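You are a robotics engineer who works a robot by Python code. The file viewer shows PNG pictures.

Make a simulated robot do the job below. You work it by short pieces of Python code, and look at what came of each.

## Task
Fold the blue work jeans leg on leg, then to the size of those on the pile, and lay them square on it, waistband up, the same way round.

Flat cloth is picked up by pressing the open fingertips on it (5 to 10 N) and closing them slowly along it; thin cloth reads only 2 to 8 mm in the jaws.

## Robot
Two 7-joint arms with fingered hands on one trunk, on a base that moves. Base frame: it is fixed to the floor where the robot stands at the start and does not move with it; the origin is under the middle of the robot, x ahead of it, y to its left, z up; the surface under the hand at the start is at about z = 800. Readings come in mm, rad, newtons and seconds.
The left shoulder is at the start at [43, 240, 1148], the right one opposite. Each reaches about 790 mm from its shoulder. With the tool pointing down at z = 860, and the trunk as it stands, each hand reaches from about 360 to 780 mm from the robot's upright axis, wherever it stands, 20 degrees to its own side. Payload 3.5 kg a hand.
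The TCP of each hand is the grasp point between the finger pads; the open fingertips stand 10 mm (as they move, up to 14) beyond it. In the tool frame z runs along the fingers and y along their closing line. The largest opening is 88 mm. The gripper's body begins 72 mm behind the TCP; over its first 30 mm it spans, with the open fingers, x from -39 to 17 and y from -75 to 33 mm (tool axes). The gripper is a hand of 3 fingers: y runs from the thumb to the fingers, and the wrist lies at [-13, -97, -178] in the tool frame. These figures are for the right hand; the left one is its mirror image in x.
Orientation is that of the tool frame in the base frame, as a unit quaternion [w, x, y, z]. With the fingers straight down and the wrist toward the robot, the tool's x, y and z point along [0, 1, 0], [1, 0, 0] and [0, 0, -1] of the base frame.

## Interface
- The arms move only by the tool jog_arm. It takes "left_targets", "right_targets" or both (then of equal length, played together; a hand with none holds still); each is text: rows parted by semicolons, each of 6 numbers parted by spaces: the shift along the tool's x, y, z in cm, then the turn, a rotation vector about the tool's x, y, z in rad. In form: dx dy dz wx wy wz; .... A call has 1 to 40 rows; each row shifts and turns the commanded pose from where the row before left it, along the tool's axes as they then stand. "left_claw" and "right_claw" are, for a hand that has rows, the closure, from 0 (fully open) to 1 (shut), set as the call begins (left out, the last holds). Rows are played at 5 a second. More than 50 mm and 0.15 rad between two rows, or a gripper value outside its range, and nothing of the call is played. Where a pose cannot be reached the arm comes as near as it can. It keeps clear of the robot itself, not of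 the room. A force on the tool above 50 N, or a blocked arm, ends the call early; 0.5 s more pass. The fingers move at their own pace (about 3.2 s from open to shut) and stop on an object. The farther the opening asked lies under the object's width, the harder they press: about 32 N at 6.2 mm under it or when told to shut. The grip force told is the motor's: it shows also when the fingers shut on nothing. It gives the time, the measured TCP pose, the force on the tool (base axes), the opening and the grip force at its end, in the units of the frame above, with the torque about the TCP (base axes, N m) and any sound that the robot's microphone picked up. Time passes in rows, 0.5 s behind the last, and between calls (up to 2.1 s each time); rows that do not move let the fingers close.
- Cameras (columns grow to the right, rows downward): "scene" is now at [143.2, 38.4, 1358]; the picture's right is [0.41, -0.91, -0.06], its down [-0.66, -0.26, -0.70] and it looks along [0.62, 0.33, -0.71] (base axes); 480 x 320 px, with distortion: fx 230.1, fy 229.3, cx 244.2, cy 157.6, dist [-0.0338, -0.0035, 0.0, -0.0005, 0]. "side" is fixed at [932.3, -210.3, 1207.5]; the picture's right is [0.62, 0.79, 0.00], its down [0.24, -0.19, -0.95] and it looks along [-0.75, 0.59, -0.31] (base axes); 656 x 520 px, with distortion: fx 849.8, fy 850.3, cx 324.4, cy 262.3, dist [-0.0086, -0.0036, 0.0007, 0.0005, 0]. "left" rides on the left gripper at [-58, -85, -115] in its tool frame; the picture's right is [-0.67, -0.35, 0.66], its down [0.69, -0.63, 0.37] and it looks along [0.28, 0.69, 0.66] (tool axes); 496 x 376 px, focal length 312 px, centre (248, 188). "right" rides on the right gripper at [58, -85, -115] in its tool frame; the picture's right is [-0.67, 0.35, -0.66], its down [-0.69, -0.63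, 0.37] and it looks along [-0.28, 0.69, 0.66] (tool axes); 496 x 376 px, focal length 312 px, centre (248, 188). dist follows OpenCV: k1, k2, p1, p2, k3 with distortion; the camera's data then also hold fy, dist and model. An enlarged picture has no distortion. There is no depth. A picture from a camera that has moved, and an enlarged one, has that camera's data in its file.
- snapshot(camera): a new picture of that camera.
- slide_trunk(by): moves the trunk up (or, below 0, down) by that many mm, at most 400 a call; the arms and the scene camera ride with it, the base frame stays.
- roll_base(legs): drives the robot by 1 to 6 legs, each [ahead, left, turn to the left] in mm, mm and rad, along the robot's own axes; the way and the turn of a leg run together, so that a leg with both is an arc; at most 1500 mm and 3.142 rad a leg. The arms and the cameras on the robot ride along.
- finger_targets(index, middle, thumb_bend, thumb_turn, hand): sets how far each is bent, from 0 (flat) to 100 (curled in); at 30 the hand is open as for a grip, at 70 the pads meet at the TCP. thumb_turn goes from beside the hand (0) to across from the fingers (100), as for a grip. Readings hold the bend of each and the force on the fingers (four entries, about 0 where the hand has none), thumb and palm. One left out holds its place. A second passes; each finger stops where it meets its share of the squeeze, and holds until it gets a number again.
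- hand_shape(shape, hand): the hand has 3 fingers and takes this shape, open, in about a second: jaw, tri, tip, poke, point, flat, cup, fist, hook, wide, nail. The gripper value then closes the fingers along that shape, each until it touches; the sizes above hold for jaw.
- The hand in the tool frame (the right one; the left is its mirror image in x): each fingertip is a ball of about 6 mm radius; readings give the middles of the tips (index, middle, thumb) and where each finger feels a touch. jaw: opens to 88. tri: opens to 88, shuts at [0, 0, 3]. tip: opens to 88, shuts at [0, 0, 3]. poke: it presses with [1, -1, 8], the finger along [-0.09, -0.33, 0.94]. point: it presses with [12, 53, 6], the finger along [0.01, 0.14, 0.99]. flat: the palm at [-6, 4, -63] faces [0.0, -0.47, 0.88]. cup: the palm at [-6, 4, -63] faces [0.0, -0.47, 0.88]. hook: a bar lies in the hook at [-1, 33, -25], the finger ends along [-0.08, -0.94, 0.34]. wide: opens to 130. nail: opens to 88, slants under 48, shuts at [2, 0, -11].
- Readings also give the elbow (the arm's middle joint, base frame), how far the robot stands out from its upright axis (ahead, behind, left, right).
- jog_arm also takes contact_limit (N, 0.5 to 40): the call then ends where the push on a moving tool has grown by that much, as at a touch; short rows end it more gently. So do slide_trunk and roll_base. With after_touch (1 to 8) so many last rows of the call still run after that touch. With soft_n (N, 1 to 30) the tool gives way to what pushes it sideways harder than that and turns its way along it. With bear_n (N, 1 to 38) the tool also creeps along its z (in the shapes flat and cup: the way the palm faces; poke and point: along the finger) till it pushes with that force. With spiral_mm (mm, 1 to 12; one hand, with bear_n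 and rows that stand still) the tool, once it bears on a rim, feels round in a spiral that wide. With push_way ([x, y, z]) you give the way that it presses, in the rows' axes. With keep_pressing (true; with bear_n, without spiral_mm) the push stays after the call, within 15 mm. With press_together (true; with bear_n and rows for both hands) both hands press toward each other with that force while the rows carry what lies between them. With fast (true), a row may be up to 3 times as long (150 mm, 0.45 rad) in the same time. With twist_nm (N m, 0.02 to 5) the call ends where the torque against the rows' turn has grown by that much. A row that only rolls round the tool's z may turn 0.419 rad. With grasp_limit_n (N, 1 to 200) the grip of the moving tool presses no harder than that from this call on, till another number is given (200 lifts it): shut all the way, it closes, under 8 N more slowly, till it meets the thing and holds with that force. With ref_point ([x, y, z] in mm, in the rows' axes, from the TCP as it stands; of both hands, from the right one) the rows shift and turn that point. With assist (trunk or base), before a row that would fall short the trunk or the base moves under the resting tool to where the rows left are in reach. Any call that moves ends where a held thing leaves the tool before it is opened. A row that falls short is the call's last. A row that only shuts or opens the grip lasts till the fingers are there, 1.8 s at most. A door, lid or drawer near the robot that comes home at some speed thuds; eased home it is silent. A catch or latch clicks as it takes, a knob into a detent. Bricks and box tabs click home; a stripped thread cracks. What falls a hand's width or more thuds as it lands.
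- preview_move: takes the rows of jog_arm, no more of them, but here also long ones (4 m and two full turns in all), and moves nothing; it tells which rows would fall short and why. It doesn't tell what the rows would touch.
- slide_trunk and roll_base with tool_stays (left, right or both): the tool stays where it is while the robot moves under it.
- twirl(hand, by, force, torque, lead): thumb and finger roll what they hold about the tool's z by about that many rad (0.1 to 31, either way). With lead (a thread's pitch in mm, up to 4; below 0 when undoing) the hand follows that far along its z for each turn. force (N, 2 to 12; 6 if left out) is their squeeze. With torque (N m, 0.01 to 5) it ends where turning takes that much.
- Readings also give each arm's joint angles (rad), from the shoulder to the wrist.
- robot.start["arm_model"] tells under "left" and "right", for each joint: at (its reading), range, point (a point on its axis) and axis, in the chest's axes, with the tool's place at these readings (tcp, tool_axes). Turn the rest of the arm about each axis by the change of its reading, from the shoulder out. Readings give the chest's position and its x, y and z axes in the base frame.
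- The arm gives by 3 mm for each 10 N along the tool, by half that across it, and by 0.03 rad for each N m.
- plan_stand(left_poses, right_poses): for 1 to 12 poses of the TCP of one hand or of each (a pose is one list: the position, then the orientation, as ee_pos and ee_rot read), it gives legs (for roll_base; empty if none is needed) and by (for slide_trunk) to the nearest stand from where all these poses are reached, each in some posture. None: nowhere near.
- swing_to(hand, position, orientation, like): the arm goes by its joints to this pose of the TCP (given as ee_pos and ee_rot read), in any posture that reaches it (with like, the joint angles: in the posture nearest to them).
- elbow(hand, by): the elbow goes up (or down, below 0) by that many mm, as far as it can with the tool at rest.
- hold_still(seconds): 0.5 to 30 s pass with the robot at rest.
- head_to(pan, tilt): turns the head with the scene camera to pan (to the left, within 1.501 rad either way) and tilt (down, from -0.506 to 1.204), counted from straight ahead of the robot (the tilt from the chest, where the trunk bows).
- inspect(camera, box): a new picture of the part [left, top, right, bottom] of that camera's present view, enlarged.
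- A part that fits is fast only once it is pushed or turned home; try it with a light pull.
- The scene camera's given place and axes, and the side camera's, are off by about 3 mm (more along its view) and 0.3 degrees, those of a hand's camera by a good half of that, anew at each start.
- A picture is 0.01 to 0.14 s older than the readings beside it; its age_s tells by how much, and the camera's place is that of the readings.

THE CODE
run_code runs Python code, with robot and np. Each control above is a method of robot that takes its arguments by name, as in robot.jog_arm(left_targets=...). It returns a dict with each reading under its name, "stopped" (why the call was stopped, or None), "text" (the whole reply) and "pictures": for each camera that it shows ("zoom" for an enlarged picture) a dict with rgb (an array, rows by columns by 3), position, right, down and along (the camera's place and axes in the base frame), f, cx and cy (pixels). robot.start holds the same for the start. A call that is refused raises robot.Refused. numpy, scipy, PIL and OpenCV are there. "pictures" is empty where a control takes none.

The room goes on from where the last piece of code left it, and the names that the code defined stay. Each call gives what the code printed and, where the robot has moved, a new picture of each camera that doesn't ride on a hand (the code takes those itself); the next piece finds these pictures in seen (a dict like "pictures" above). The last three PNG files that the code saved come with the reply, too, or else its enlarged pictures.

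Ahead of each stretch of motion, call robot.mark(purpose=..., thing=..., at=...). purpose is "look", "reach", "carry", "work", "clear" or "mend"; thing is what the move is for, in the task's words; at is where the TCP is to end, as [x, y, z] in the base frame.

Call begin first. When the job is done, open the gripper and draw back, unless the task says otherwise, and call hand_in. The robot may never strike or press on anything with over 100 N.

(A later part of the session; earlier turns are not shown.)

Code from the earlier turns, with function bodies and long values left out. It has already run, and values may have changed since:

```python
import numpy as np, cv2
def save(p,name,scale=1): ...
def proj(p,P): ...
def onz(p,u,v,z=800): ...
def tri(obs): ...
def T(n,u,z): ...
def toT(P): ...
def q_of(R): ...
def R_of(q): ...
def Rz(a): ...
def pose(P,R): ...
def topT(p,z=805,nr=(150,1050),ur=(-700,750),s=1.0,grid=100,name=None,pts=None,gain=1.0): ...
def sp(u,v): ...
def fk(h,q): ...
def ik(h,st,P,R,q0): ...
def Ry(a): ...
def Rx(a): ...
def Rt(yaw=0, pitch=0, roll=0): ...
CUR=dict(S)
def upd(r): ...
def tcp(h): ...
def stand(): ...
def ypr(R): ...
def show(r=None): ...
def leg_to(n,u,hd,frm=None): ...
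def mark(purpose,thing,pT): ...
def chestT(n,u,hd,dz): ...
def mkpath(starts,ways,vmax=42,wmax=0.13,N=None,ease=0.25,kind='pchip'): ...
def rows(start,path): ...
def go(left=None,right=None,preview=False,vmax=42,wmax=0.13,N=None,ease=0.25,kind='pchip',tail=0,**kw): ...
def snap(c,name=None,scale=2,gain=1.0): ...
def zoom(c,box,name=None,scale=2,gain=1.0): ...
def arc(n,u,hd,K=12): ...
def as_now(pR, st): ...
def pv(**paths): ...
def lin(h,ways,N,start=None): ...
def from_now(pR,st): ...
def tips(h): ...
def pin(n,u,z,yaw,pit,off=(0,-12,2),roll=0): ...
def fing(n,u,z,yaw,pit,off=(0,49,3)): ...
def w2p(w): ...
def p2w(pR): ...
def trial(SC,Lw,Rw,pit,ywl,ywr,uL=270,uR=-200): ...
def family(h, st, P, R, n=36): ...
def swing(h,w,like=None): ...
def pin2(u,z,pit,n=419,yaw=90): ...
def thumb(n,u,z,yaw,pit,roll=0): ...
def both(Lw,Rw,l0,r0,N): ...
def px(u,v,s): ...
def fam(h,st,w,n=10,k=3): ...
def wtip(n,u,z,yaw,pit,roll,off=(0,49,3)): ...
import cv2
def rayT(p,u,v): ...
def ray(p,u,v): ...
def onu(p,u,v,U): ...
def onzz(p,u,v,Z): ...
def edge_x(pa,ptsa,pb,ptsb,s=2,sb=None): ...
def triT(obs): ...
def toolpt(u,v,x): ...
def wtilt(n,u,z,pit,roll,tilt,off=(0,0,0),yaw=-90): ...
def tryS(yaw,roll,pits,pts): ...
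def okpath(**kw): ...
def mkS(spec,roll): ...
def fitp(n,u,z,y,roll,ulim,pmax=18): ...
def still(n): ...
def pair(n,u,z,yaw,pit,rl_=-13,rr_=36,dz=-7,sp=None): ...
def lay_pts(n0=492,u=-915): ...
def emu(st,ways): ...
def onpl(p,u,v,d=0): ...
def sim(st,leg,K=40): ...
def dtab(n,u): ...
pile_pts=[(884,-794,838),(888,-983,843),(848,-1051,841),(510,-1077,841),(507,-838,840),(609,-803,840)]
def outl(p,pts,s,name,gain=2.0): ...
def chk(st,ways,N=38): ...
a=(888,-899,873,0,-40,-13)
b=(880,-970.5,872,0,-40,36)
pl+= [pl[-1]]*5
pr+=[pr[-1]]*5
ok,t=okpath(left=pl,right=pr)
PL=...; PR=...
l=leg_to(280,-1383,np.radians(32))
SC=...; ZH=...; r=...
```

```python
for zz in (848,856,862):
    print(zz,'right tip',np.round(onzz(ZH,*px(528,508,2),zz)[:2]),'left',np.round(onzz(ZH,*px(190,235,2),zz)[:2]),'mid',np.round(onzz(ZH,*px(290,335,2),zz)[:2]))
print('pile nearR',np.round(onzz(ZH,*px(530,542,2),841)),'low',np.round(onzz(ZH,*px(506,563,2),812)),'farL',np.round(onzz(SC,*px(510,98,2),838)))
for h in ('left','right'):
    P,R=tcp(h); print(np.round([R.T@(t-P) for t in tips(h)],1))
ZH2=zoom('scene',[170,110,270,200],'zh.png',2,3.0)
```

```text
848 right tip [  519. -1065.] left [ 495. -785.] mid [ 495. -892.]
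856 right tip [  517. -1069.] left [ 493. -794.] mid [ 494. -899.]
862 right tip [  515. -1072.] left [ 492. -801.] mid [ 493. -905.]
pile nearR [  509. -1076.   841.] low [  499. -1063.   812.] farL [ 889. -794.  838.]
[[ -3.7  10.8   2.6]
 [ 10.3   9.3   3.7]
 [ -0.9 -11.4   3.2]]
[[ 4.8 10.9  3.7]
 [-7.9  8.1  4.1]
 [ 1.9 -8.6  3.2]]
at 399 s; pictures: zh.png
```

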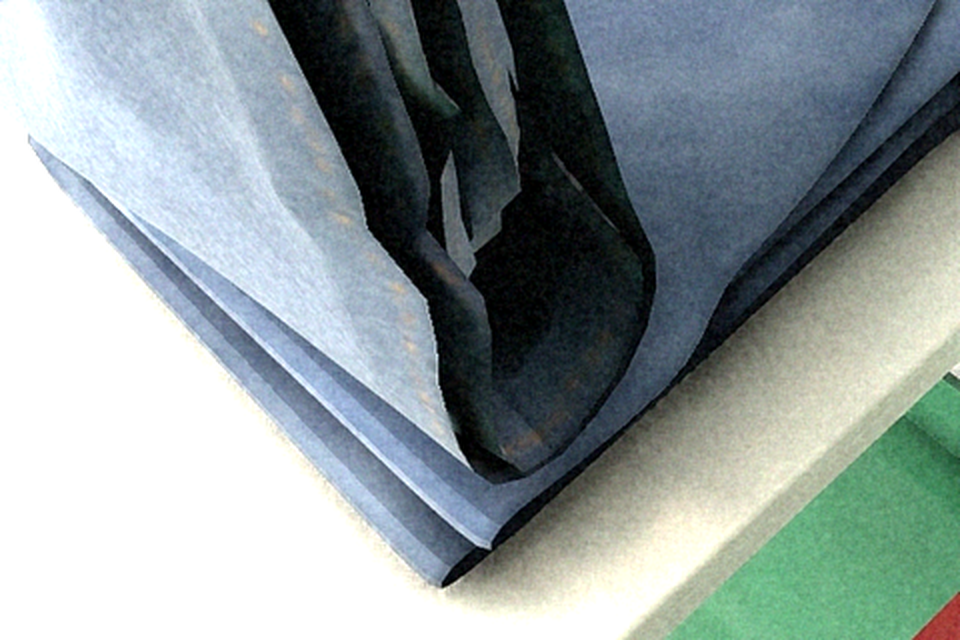

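```python
st1=[(570,-942,1175,-16,-5),(578,-943,1158,-15,-6),(621,-941,1113,-10,-13),(692,-937,1036,-4,-25)]
E=[pair(*w) for w in st1]
r=go(left=[a for a,b in E],right=[b for a,b in E],preview=True,N=19); print(r['text'][:200])
if 'every row' in r['text']:
    mark('carry','blue work jeans',(823,-932,876))
    r=go(left=[a for a,b in E],right=[b for a,b in E],N=19)
    ZH1=zoom('scene',[110,60,310,210],'zh.png',2,2.2)
```

```text
rows 19
every row is in reach
left fingertips at the last pose, as now bent (base frame): [[1001.0, -563.0, 1034.0], [993.0, -551.0, 1031.0], [981.0, -567.0, 1043.0]]
right fingertips at the last pose, as now bent (base frame): [[1020.0, -622.0, 1030.0], [1017.0, -633.0, 1025.0], [1003.0, -630.0, 1038.0]]
every row is in reach
left fingertips at the last pose, as now bent (base frame): [[1001.0, -563.0, 1034.0], [993.0, -551.0, 1031.0], [981.0, -567.0, 1043.0]]
right fingertips at the last pose, as now
rows 19
stopped: None  t 403.6
   ["left joints allow a turn about the tool's z of: [0.524, -1.396]", "right joints allow a turn about the tool's z of: [1.222, -3.491]", 'stops so far: 1']
stand 277 -1387 32.2 chest z 1072.3
left [ 697.5 -901.7 1040.6] ypr [ -4.4 -24.7 -13. ] F [-0.8 -1.3 -1.5] w 3.9 gf 32.0 ff [0.1, 0.1, 0.0, 0.0, 0.0, 0.0] elb [ 411. -892. 1150.] q [ 1.87  0.89 -1.1   0.98  2.5  -2.07  0.74]
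right [ 689.1 -973.2 1034.7] ypr [ -4.  -24.7  36.2] F [ 1.3 -0.  -2.6] w 3.6 gf 32.4 ff [0.1, 0.0, 0.1, 0.1, 0.1, 0.0] elb [  716. -1369.  1206.] q [ 2.18  0.54 -1.47  1.45 -2.05  1.41 -1.12]
at 404 s; pictures: scene, side, zh.png
```

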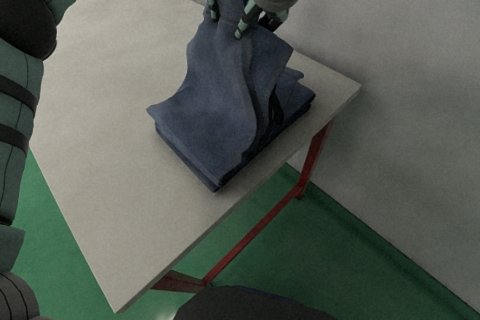

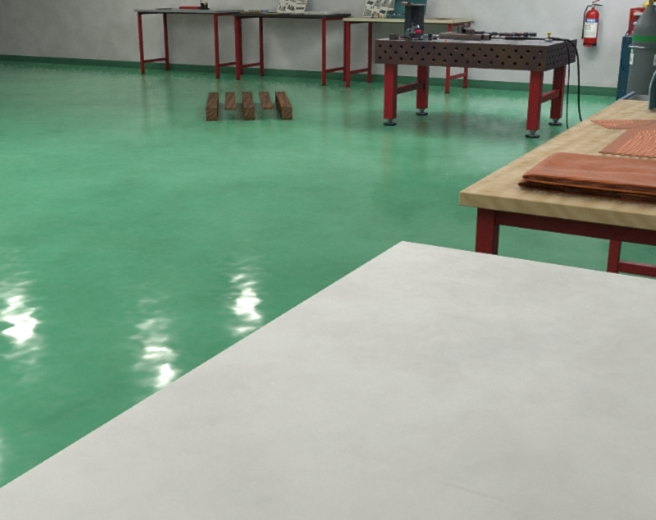

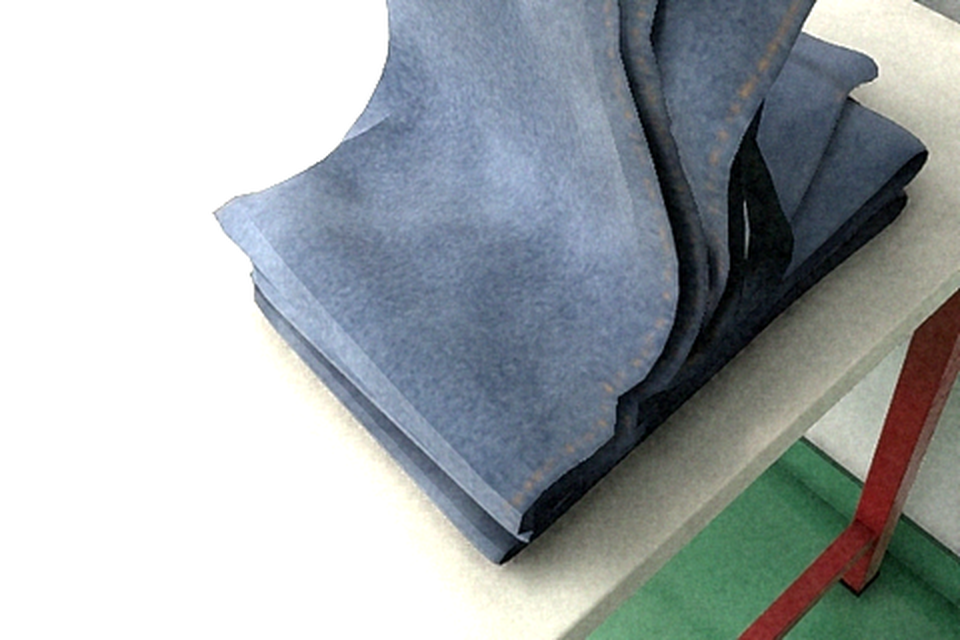

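```python
print('fold',[np.round(onzz(ZH1,*px(a,b,2),862)[:2]) for a,b in [(214,214),(300,325),(420,440),(520,533)]])
l=leg_to(452,-1383,np.radians(32))
r=robot.roll_base(legs=[[float(x) for x in l]],tool_stays='both'); show(r)
if r['stopped'] is None:
    E=[pair(752,-935,980,-2,-35),pair(798,-933,922,-1,-43,dz=-7),((828,-897,878,0,-46,-13),(818,-968.5,877,0,-46,36))]
    r=go(left=[a for a,b in E],right=[b for a,b in E],preview=True,N=17); print(r['text'][:100])
    if 'every row' in r['text']:
        r=go(left=[a for a,b in E],right=[b for a,b in E],N=17)
        ZH=zoom('scene',[60,60,290,280],'zh.png',2.2,2.2); outl(ZH,[(n,u,866) for n,u,z in pile_pts],2.2,'ov.png'); PL=snap('left','l.png',2,1.7)
```

```text
fold [array([ 512., -799.]), array([ 502., -904.]), array([  503., -1007.]), array([  506., -1080.])]
stopped: None  t 411.0
   ['stops so far: 1']
stand 447 -1378 32.1 chest z 1072.3
left [ 696.9 -900.2 1040.6] ypr [ -4.  -24.5 -13. ] F [ 0.8 -1.4 -3. ] w 3.9 gf 32.3 ff [0.0, 0.0, 0.0, 0.0, 0.0, 0.1] elb [ 406. -834. 1156.] q [ 1.68  1.52 -1.01  1.78  2.65 -1.94  0.86]
right [ 688.8 -971.4 1034.8] ypr [ -4.2 -24.6  36.2] F [ 1.9 -1.1 -2.6] w 3.6 gf 31.4 ff [0.0, 0.0, 0.0, 0.0, 0.0, 0.0] elb [  822. -1313.  1238.] q [ 2.36  0.3  -1.41  1.62 -2.1   1.56 -0.74]
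rows 17
every row is in reach
left fingertips at the last pose, as now bent (base frame): [[1118.0, -510.0, 871.0], [1111.0, -500.0, 868.0], [1102.0, -512.0, 885.0]]
right fingertips at the last pose, as now bent (base frame): [[1134.0, -569.0, 869.0], [1130.0, -581.0, 866.0], [1121.0, -576.0, 883.0]]
every row is in reach
left fingertips at the last pose, as now bent (base frame): [[1118.0, -510.0, 
rows 17
stopped: None  t 414.8
   ["left joints allow a turn about the tool's z of: [0.698, -1.396]", "right joints allow a turn about the tool's z of: [1.222, -3.142]", 'stops so far: 1']
stand 447 -1378 32.1 chest z 1072.5
left [ 828.2 -897.6  879.5] ypr [  0.1 -46.3 -12.9] F [-3.1 -2.6  8.1] w 3.6 gf 31.7 ff [0.0, 0.1, 0.0, 0.0, 0.0, 0.1] elb [ 597. -886. 1078.] q [ 1.65  0.81 -1.27  0.99  2.48 -2.09  0.84]
right [ 817.4 -969.5  878.3] ypr [  0.2 -46.4  36.1] F [ 0.5 -1.6  6.1] w 3.2 gf 32.0 ff [0.0, 0.0, 0.0, 0.0, 0.1, 0.1] elb [  918. -1362.  1084.] q [ 1.79  0.46 -1.42  1.46 -1.98  1.12 -1.04]
at 416 s; pictures: scene, side, zh.png, ov.png, l.png
```

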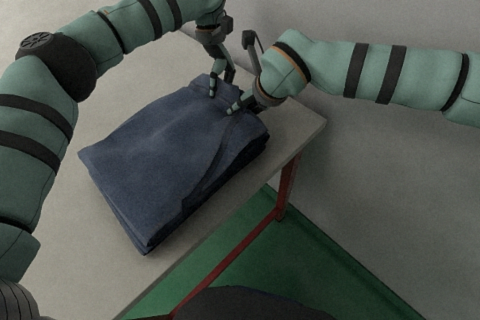

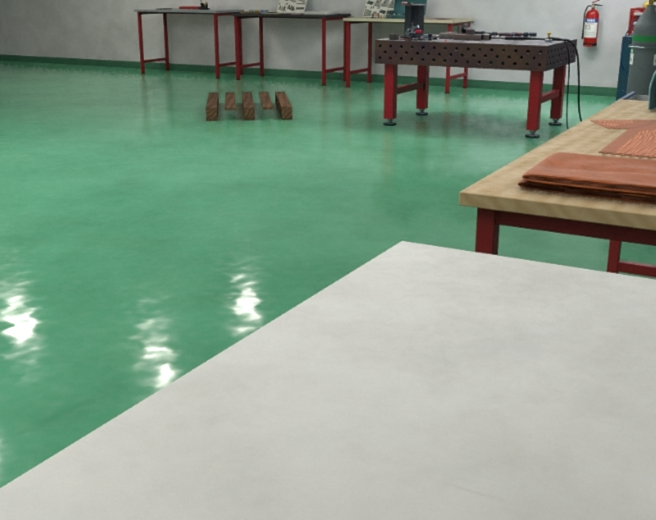

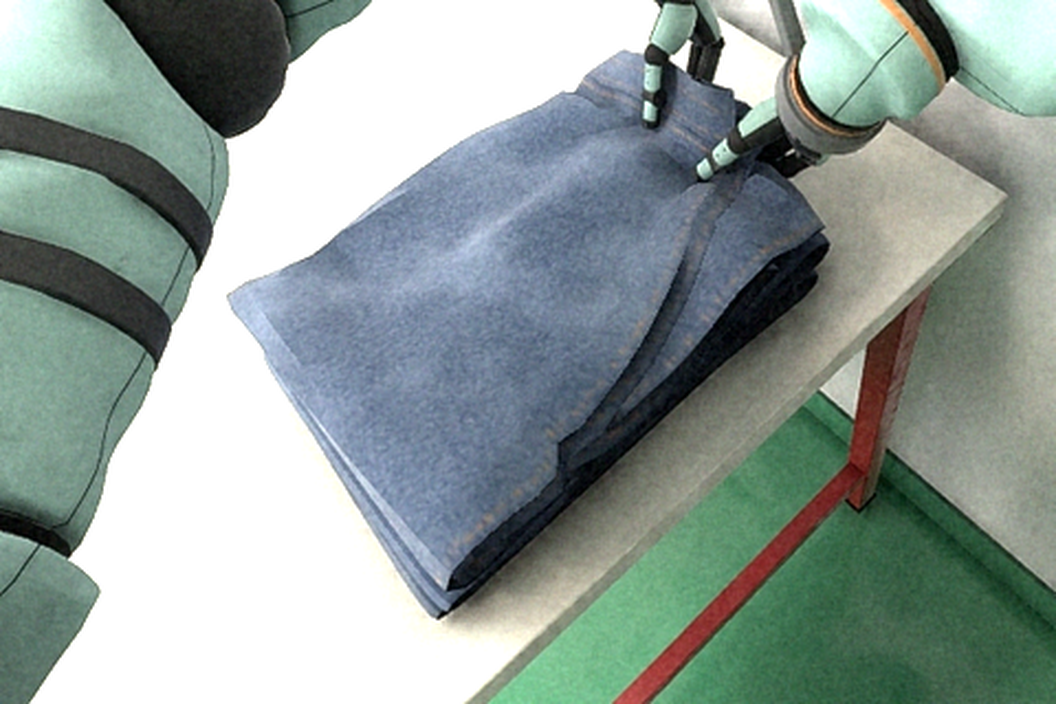

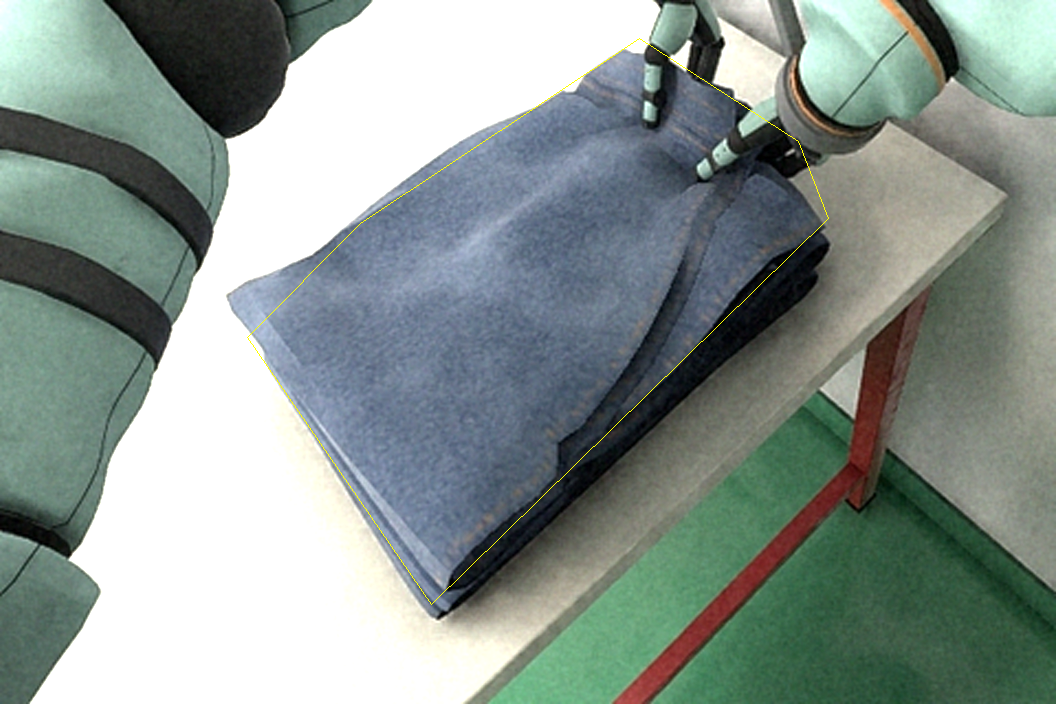

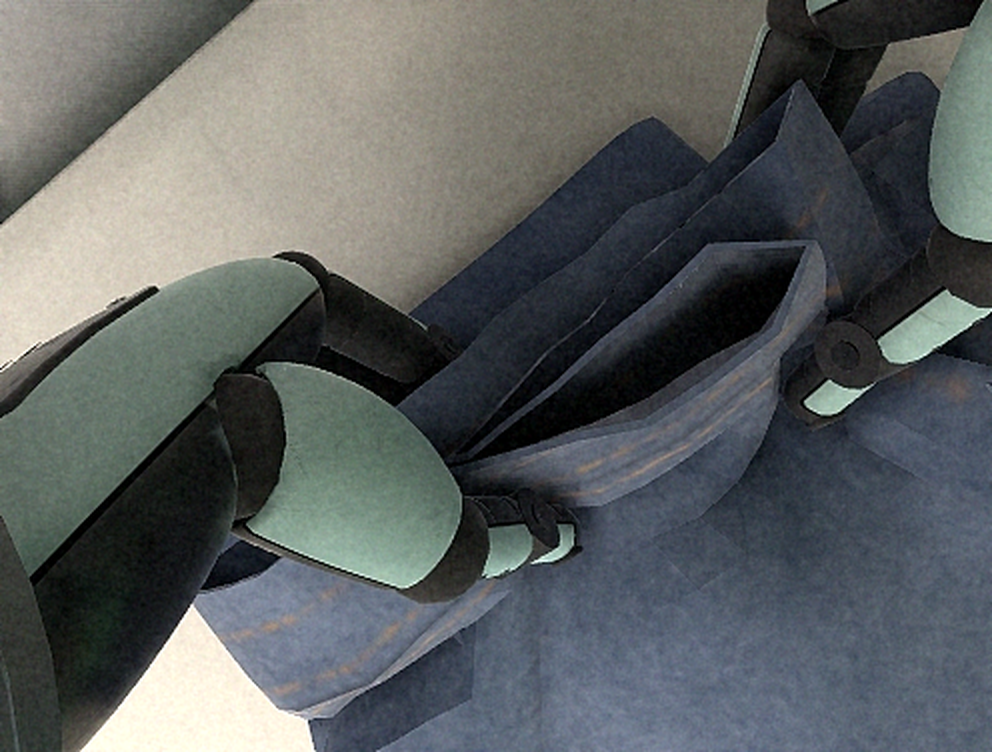

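```python
print('fold',[np.round(onzz(ZH,*px(a,b,2.2),862)[:2]) for a,b in [(228,297),(275,375),(380,510),(450,590)]],'knee',np.round(onzz(ZH,*px(823,226,2.2),858)[:2]))
aL=[(830,-897.5,880,0,-42,-13),(843,-897,880,0,-30,-13),(860,-897,878,0,-18,-13)]
aR=[(819.5,-969.5,879,0,-42,36),(834,-970,879,0,-30,36),(853,-971,878,0,-18,36)]
pl=[tcp('left')]*5+lin('left',aL[:1],4)+lin('left',aL[1:],11,w2p(aL[0]))
pr=[tcp('right')]*5+lin('right',aR[:1],4)+lin('right',aR[1:],11,w2p(aR[0]))
ok,t=okpath(left=pl,right=pr); print(t[:200])
if ok:
    mark('clear','blue work jeans',(857,-934,878))
    r=robot.jog_arm(left_targets=rows(tcp('left'),pl),right_targets=rows(tcp('right'),pr),left_claw=0.28,right_claw=0.0); show(r)
    print(np.round(tips('left')),np.round(tips('right')))
    ZH=zoom('scene',[60,60,290,280],'zh.png',2.2,2.2); PL=snap('left','l.png',2,1.8); PR=snap('right','r.png',2,1.8)
```

```text
fold [array([ 510., -791.]), array([ 508., -877.]), array([  514., -1009.]), array([  521., -1077.])] knee [  845. -1050.]
every row is in reach

stopped: None  t 426.2
   ["left joints allow a turn about the tool's z of: [1.047, -2.094]", "right joints allow a turn about the tool's z of: [1.92, -0.524]", 'stops so far: 1']
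stand 447 -1378 32.1 chest z 1072.3
left [ 859.8 -896.9  876.8] ypr [  0.  -17.7 -12.8] F [-0.9 -1.5  1.8] w 93.2 gf 0.0 ff [0.0, 0.0, 0.0, 0.1, 0.1, 0.0] elb [ 529. -848. 1054.] q [ 1.44  1.01 -1.01  1.38  2.06 -1.52  0.64]
right [ 853.8 -970.   876.6] ypr [ -0.  -17.6  35.8] F [ 1.2 -0.9  0.6] w 88.1 gf 0.2 ff [0.0, 0.0, 0.0, 0.0, 0.1, 0.1] elb [  899. -1341.  1133.] q [ 1.98  0.42 -1.66  1.56 -2.4   1.23 -0.83]
[[ 909. -902.  861.]
 [ 909. -888.  857.]
 [ 809. -897.  893.]] [[ 900. -965.  863.]
 [ 899. -975.  853.]
 [ 806. -969.  891.]]
at 426 s; pictures: scene, side, zh.png, l.png, r.png
```

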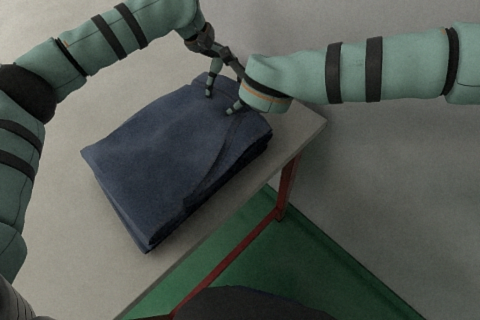

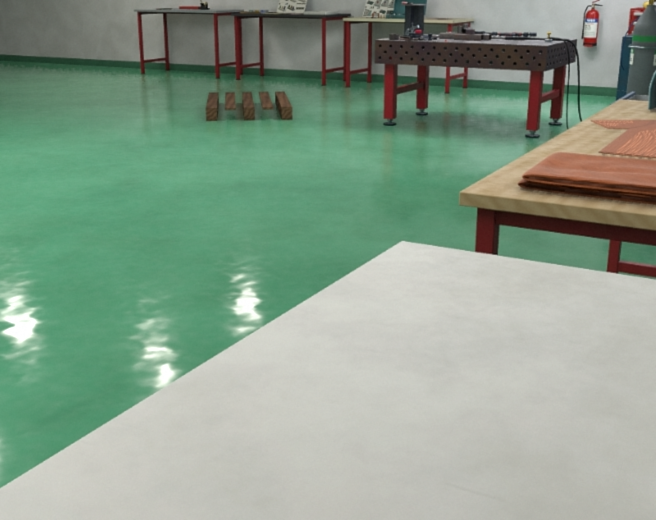

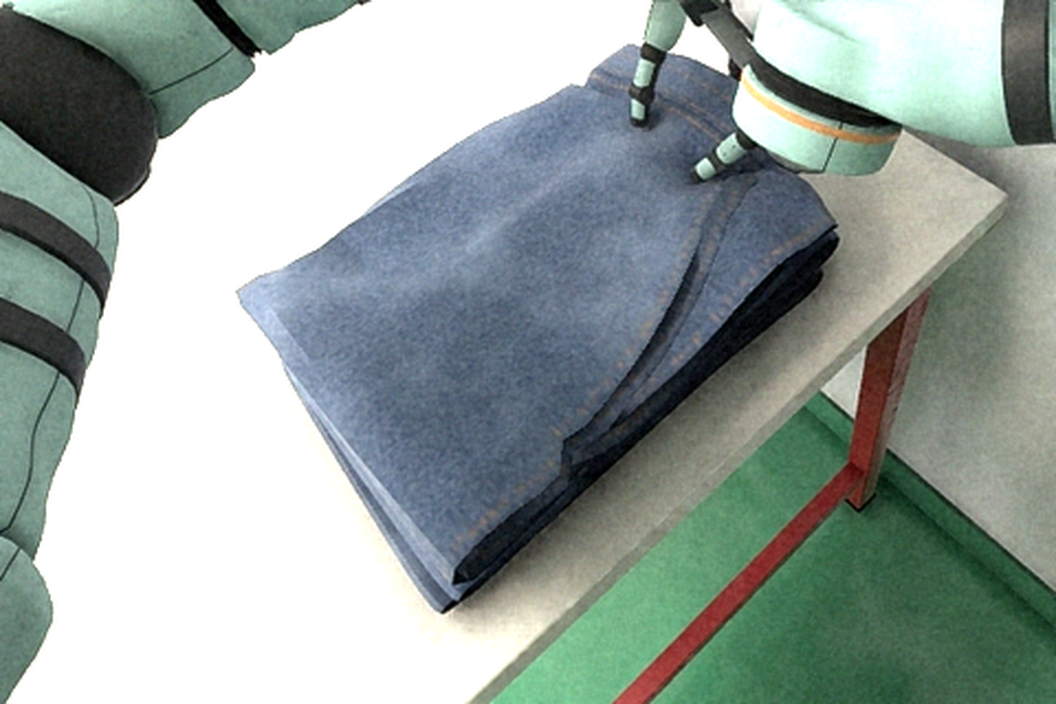

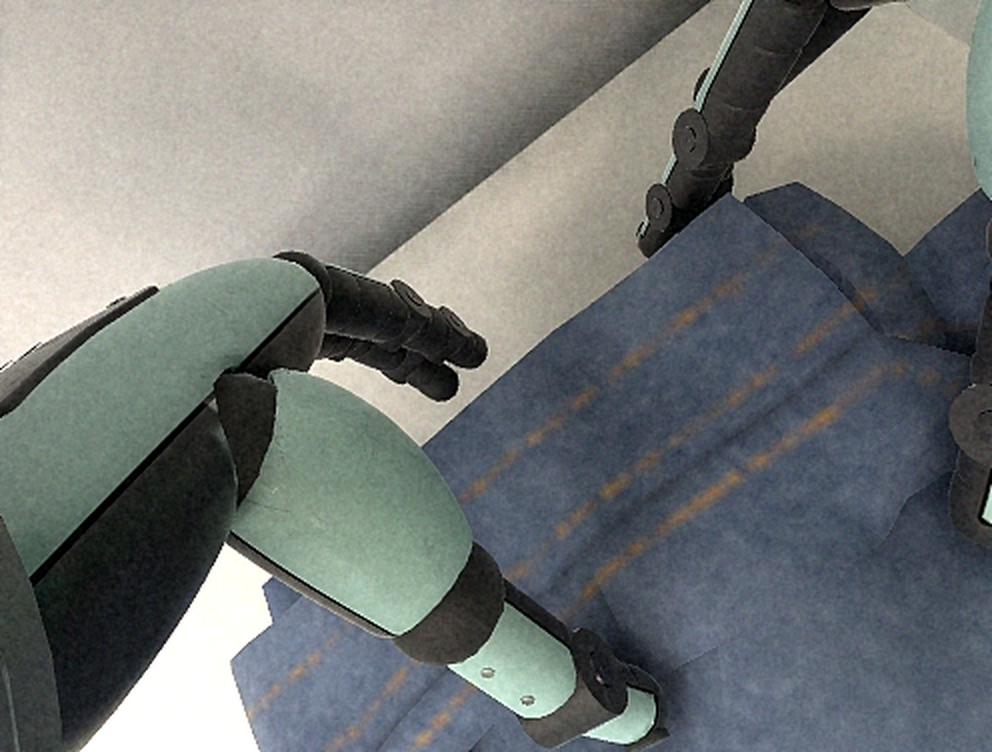

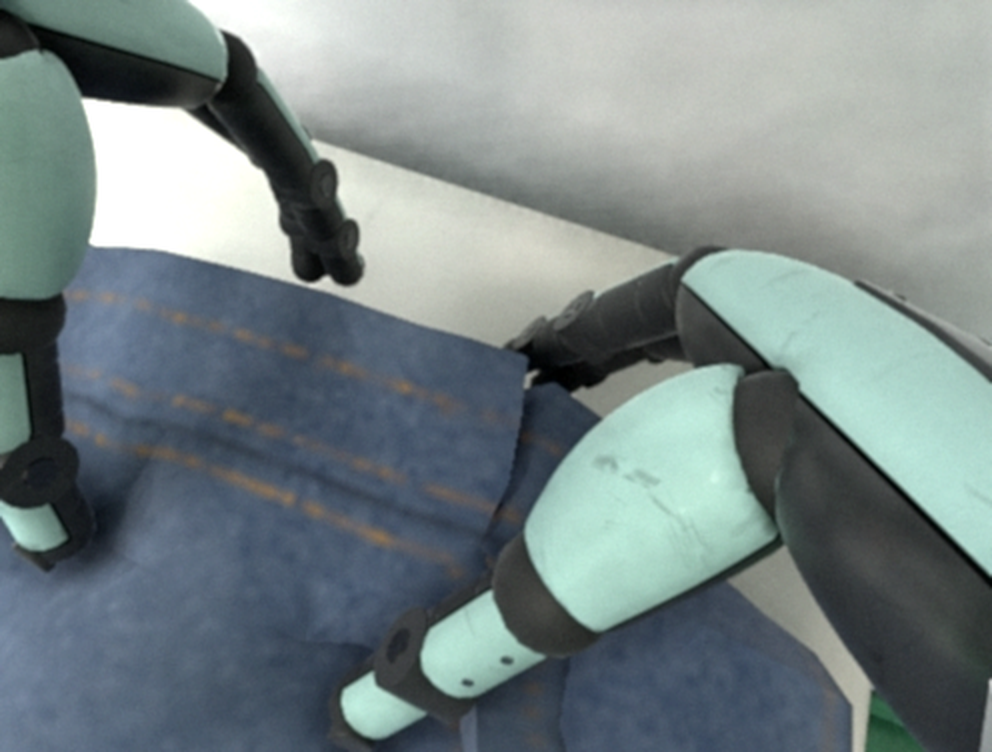

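```python
tc=triT([(PL,*px(728,193,2)),(PR,*px(527,355,2))]); lc=triT([(PL,*px(797,182,2)),(PR,*px(597,412,2))]); print('top corner',tc,'low',lc)
edge_x(PL,[(450,420),(555,330),(650,255)],PR,[(90,247),(160,252),(330,293),(420,325),(527,355)])
print('pile lowR',np.round(onzz(ZH,*px(446,612,2.2),812)),'knee',np.round(onzz(ZH,*px(838,238,2.2),841)))
upL=[(868,-896,892,0,-16,-13),(866,-885,945,0,-12,-14),(800,-800,1060,8,-5,-15),(690,-740,1120,20,0,-12)]
upR=[(864,-971,892,0,-16,36),(864,-990,945,0,-12,32),(840,-1130,1050,8,-5,22),(790,-1290,1080,20,0,10)]
r=go(left=upL,right=upR,preview=True,N=20); print(r['text'][:400])
st_=stand()
for w in upR[1:]: fam('right',(st_[0],st_[1],st_[2],0),w,k=1)
```

```text
top corner (array([ 884., -974.,  897.]), np.float64(0.1)) low (array([ 886., -994.,  878.]), np.float64(0.5))
(450, 420) err 0.0 [ 886. -893.  884.] [249. 274.]
(555, 330) err 0.0 [ 887. -927.  887.] [362. 304.]
(650, 255) err 0.0 [ 889. -956.  886.] [464. 337.]
pile lowR [  502. -1062.   812.] knee [  855. -1056.   841.]
rows 20
every row is in reach
left fingertips at the last pose, as now bent (base frame): [[964.0, -382.0, 1119.0], [955.0, -372.0, 1115.0], [883.0, -450.0, 1119.0]]
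right fingertips at the last pose, as now bent (base frame): [[1259.0, -847.0, 1079.0], [1269.0, -856.0, 1074.0], [1190.0, -918.0, 1079.0]]
every row is in reach
left fingertips at the last pose, as now bent (base frame): [[964.0, -382.0, 1119.0], [955.0, -372.0, 1115.0], [883.0, -450.0, 1119.0]]
right fingertips at the last pose, as now bent (base frame): [[1259.0, -847.0, 1079.0], [1269.0, -856.0, 1074.0], [1190.0, -918.0, 1079.0]]
right [ 864 -990  945    0  -12   32]
    [ 2.    0.36 -1.87  1.47 -2.25  1.06 -0.82] 0.61 [  857. -1343.  1239.]
right [  840 -1130  1050     8    -5    22]
    [ 2.17  0.81 -1.71  2.08 -2.28  1.41 -1.14] 0.43 [  884. -1461.  1321.]
right [  790 -1290  1080    20     0    10]
    [-0.54  2.56  1.26  2.49 -2.01  1.37 -1.44] 0.01 [  818. -1608.  1363.]
at 426 s; pictures: scene, side
```

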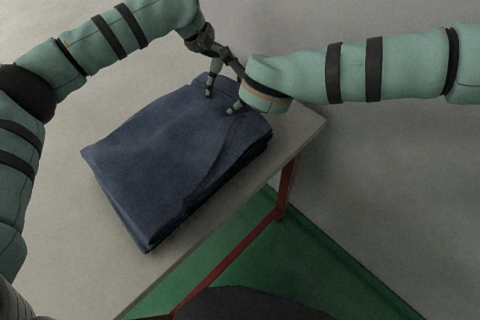

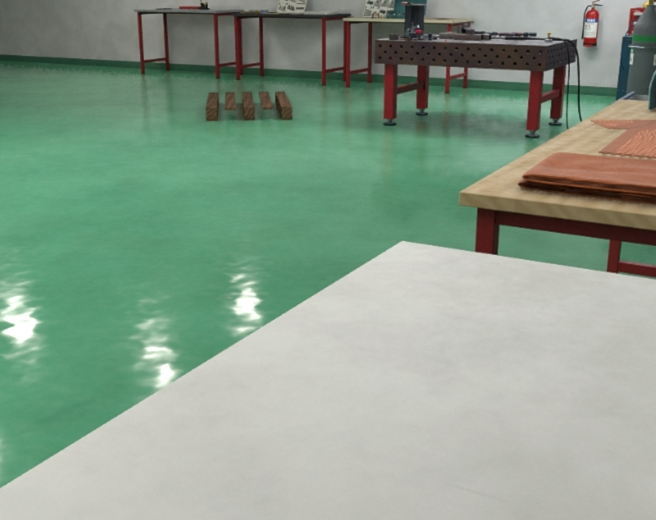

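```python
upL=[(870,-896,893,0,-16,-13),(868,-888,945,0,-13,-14),(815,-820,1030,5,-6,-15),(750,-750,1080,12,0,-14)]
upR=[(867,-971,893,0,-16,36),(866,-985,945,0,-13,33),(835,-1080,1030,5,-6,25),(790,-1170,1070,12,0,16)]
r=go(left=upL,right=upR,preview=True,N=16); print(r['text'][:100])
if 'every row' in r['text']:
    mark('clear','blue work jeans',(790,-1170,1070))
    r=go(left=upL,right=upR,N=16)
    SC=snap('scene','sc.png',2,1.6); ZH=zoom('scene',[60,60,290,280],'zh.png',2.2,2.2); PL=snap('left','l.png',2,1.7); PR=snap('right','r.png',2,1.7)
```

```text
rows 16
every row is in reach
left fingertips at the last pose, as now bent (base frame): [[1027.0, -375.0, 1080.0], [1020.0, -363.0, 1075.0], [938.0, -430.0, 1079.0]]
right fingertips at the last pose, as now bent (base frame): [[1218.0, -741.0, 1069.0], [1226.0, -751.0, 1063.0], [1139.0, -802.0, 1069.0]]
every row is in reach
left fingertips at the last pose, as now bent (base frame): [[1027.0, -375.0, 
rows 16
stopped: None  t 430.9
   ["left joints allow a turn about the tool's z of: [0.873, -2.094]", "right joints allow a turn about the tool's z of: [4.712, -1.571]", 'stops so far: 1']
stand 447 -1378 32.1 chest z 1072.3
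left [ 749.7 -748.8 1079.4] ypr [ 11.9   0.  -14.1] F [ 0.3 -0.6  0.2] w 93.3 gf 0.1 ff [0.1, 0.1, 0.0, 0.1, 0.0, 0.0] elb [ 405. -829. 1131.] q [ 1.48  1.48 -0.74  1.32  2.38 -1.64  0.48]
right [  789.1 -1170.3  1069.8] ypr [11.9 -0.1 16. ] F [ 0.8  0.6 -0.6] w 86.4 gf 0.0 ff [0.1, 0.0, 0.0, 0.0, 0.1, 0.1] elb [  859. -1483.  1316.] q [ 2.6   0.91 -1.58  2.24 -2.02  1.65 -1.31]
at 431 s; pictures: scene, side, zh.png, l.png, r.png
```

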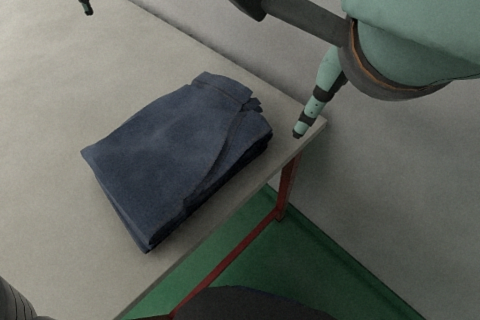

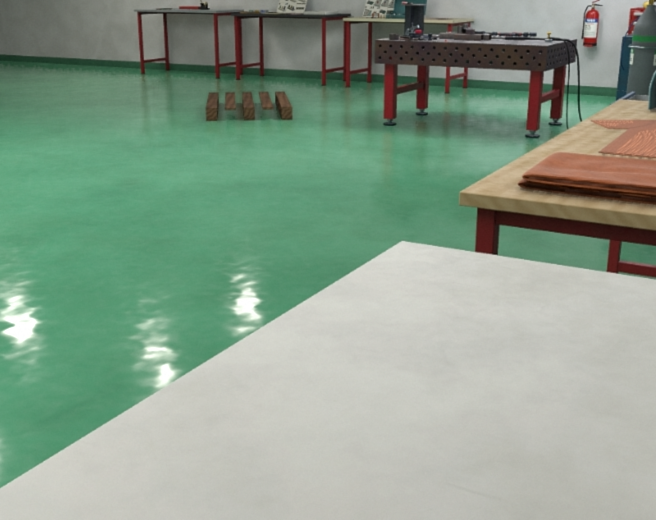

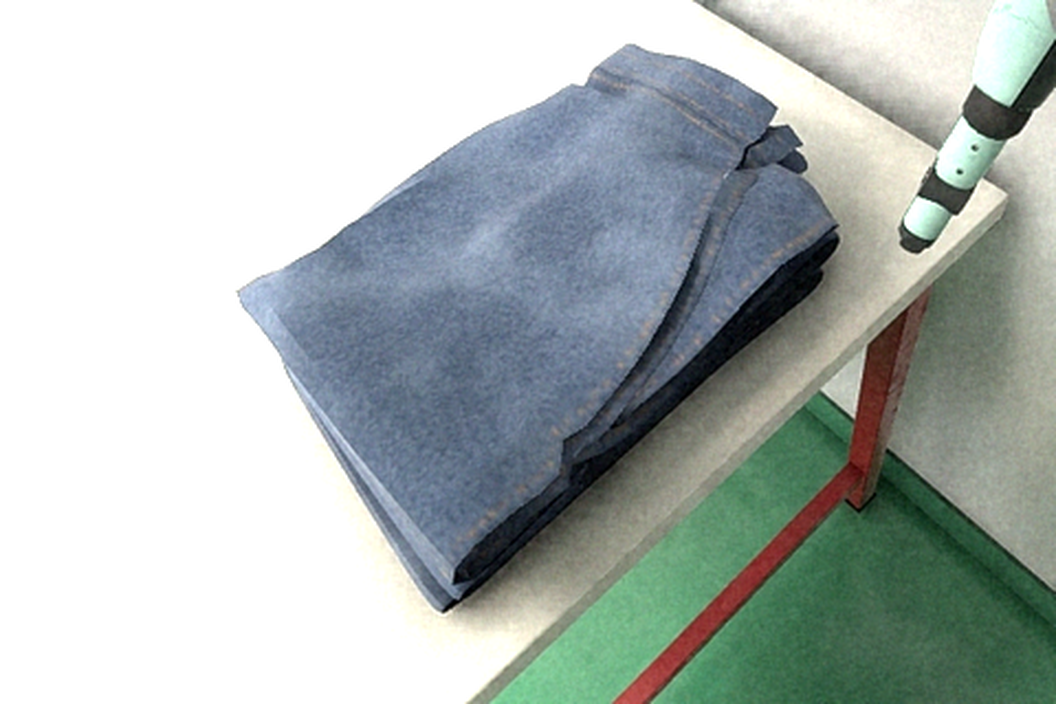

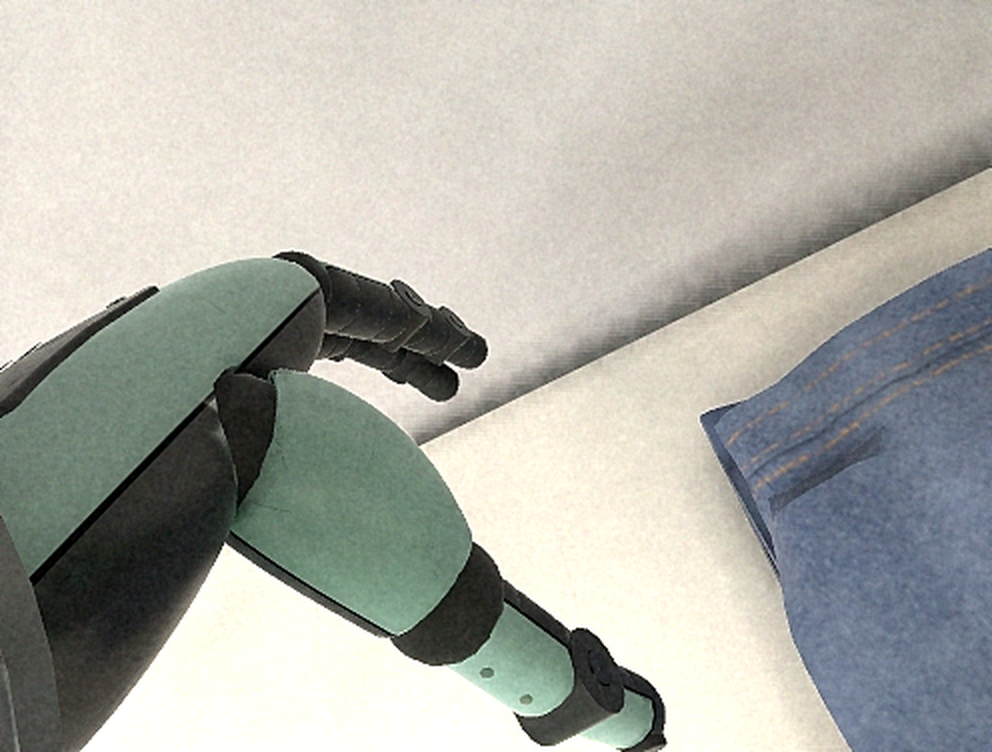

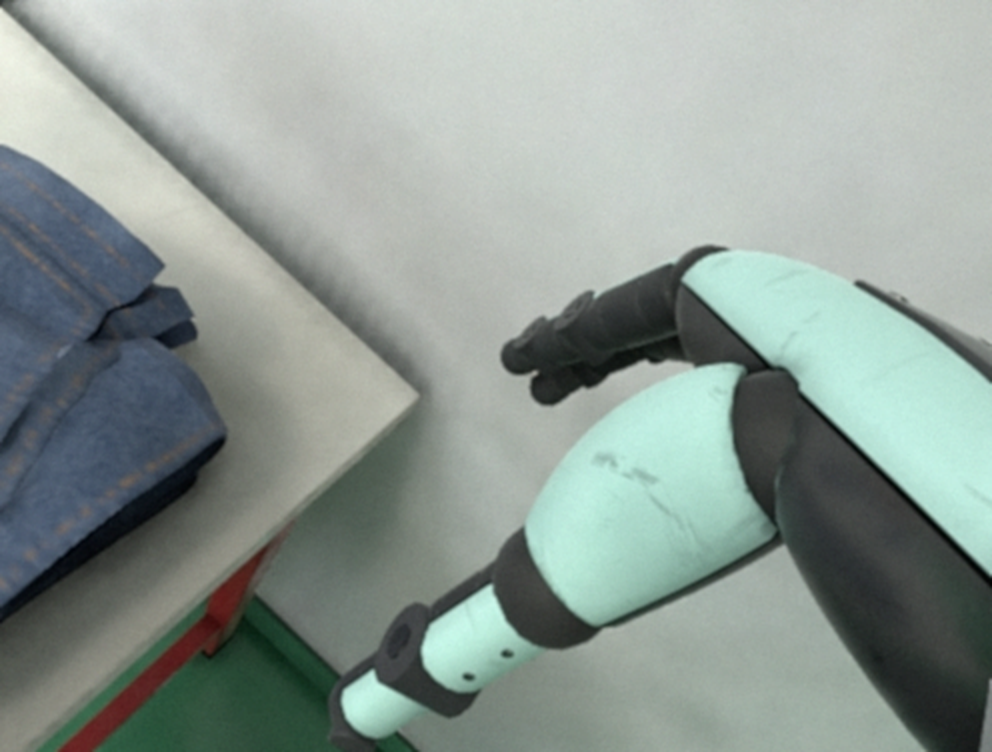

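```python
r=robot.hold_still(seconds=3)
ZH2=zoom('scene',[60,60,290,280],'zh.png',2.2,1.9)
print('change',np.abs(cv2.GaussianBlur(ZH2['rgb'].astype(np.float32),(0,0),2)-cv2.GaussianBlur(ZH['rgb'].astype(np.float32),(0,0),2)).max())
print('waist L',triT([(ZH,*px(630,44,2.2)),(PL,*px(720,420,2))]),'waist R',triT([(ZH,*px(777,108,2.2)),(PR,*px(164,267,2))]))
print('knee R',triT([(ZH,*px(837,226,2.2)),(PR,*px(226,432,2))]),'pile waistR',triT([(ZH,*px(807,165,2.2)),(PR,*px(197,335,2))]),'pile farL',np.round(onzz(PL,*px(700,416,2),838)))
mine=[(238,292,872),(300,255,866),(370,208,866),(420,172,866),(480,130,866),(575,85,870),(630,44,874),(690,57,884),(777,108,895),(803,143,878),(837,226,858),(720,335,858),(600,452,858),(455,582,862),(385,500,860),(285,368,860)]
Pm=np.array([onzz(ZH,*px(a,b,2.2),zz)[:2] for a,b,zz in mine],np.float32); print(np.round(Pm).tolist())
Pp=np.array([(889,-795),(894,-984),(855,-1055),(515,-1077),(510,-822),(612,-803)],np.float32)
for nm,Q in (('mine',Pm),('pile',Pp)):
    (c0,c1),(w_,h_),an=cv2.minAreaRect(Q); print(nm,'centre %.0f %.0f size %.0f x %.0f angle %.1f'%(c0,c1,max(w_,h_),min(w_,h_),(an+45)%90-45),'box',Q.min(0).round(),Q.max(0).round())
SC=snap('scene','sc.png',2,1.6)
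topT(SC,z=866,nr=(440,980),ur=(-1150,-720),s=1.6,grid=50,name='t.png',gain=2.0)
ZE=zoom('scene',[130,120,280,260],'ze.png',2,3.0)
```

```text
change 6.065399
waist L (array([ 868., -805.,  875.]), np.float64(0.9)) waist R (array([ 888., -961.,  885.]), np.float64(0.5))
knee R (array([  857., -1053.,   850.]), np.float64(0.8)) pile waistR (array([ 906., -977.,  822.]), np.float64(0.5)) pile farL [ 900. -796.  838.]
[[519.0, -804.0], [564.0, -799.0], [621.0, -796.0], [666.0, -792.0], [724.0, -787.0], [806.0, -806.0], [867.0, -804.0], [883.0, -866.0], [880.0, -969.0], [880.0, -996.0], [852.0, -1056.0], [732.0, -1062.0], [627.0, -1070.0], [525.0, -1074.0], [519.0, -1003.0], [514.0, -874.0]]
mine centre 700 -927 size 372 x 276 angle 3.5 box [  514. -1074.] [ 883. -787.]
pile centre 702 -936 size 382 x 271 angle 1.7 box [  510. -1077.] [ 894. -795.]
Traceback (most recent call last):
  File "code157", line 12, in <module>
    topT(SC,z=866,nr=(440,980),ur=(-1150,-720),s=1.6,grid=50,name='t.png',gain=2.0)
    ~~~~^^^^^^^^^^^^^^^^^^^^^^^^^^^^^^^^^^^^^^^^^^^^^^^^^^^^^^^^^^^^^^^^^^^^^^^^^^^
  File "code8", line 6, in topT
    return top(q,z=z,xr=nr,yr=ur,s=s,grid=grid,name=name,pts=pts)
TypeError: 'tuple' object is not callable
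at 434 s; pictures: scene, side, zh.png, sc.png
```

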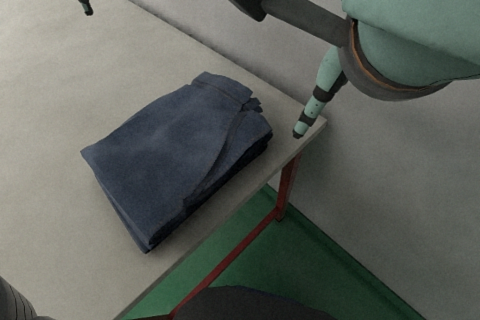

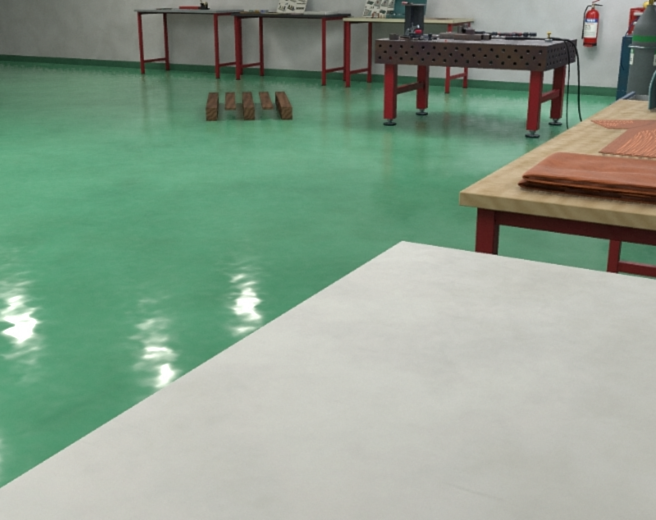

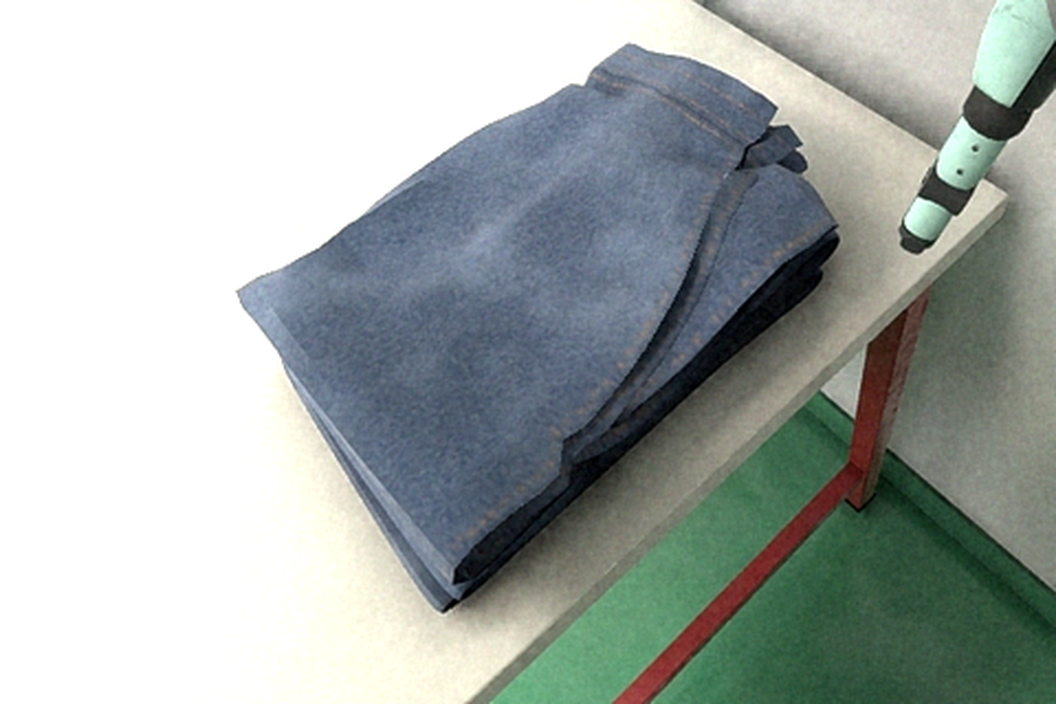

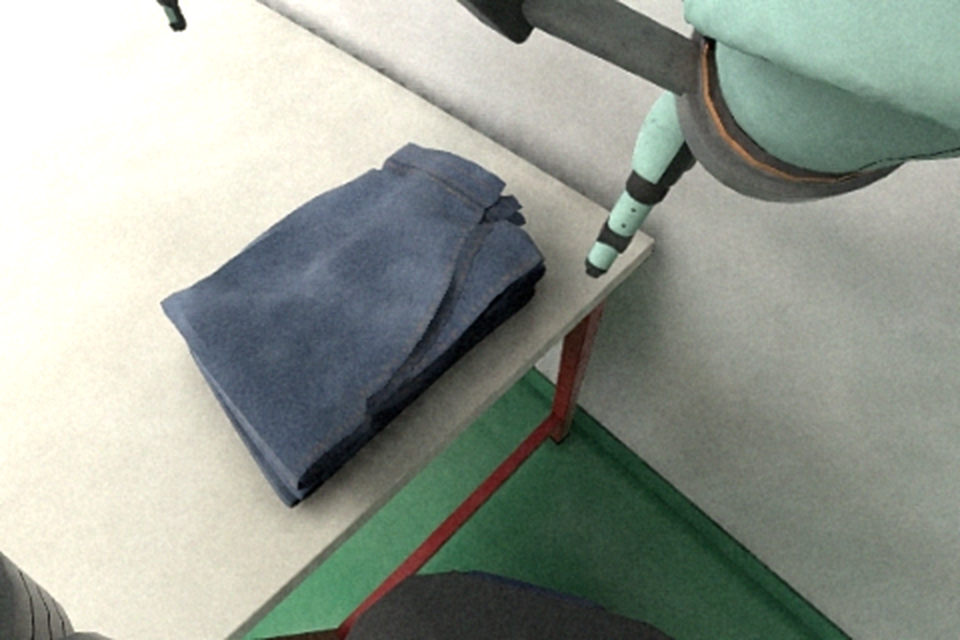

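Request:
hand_in()

```text
Handed in.
```

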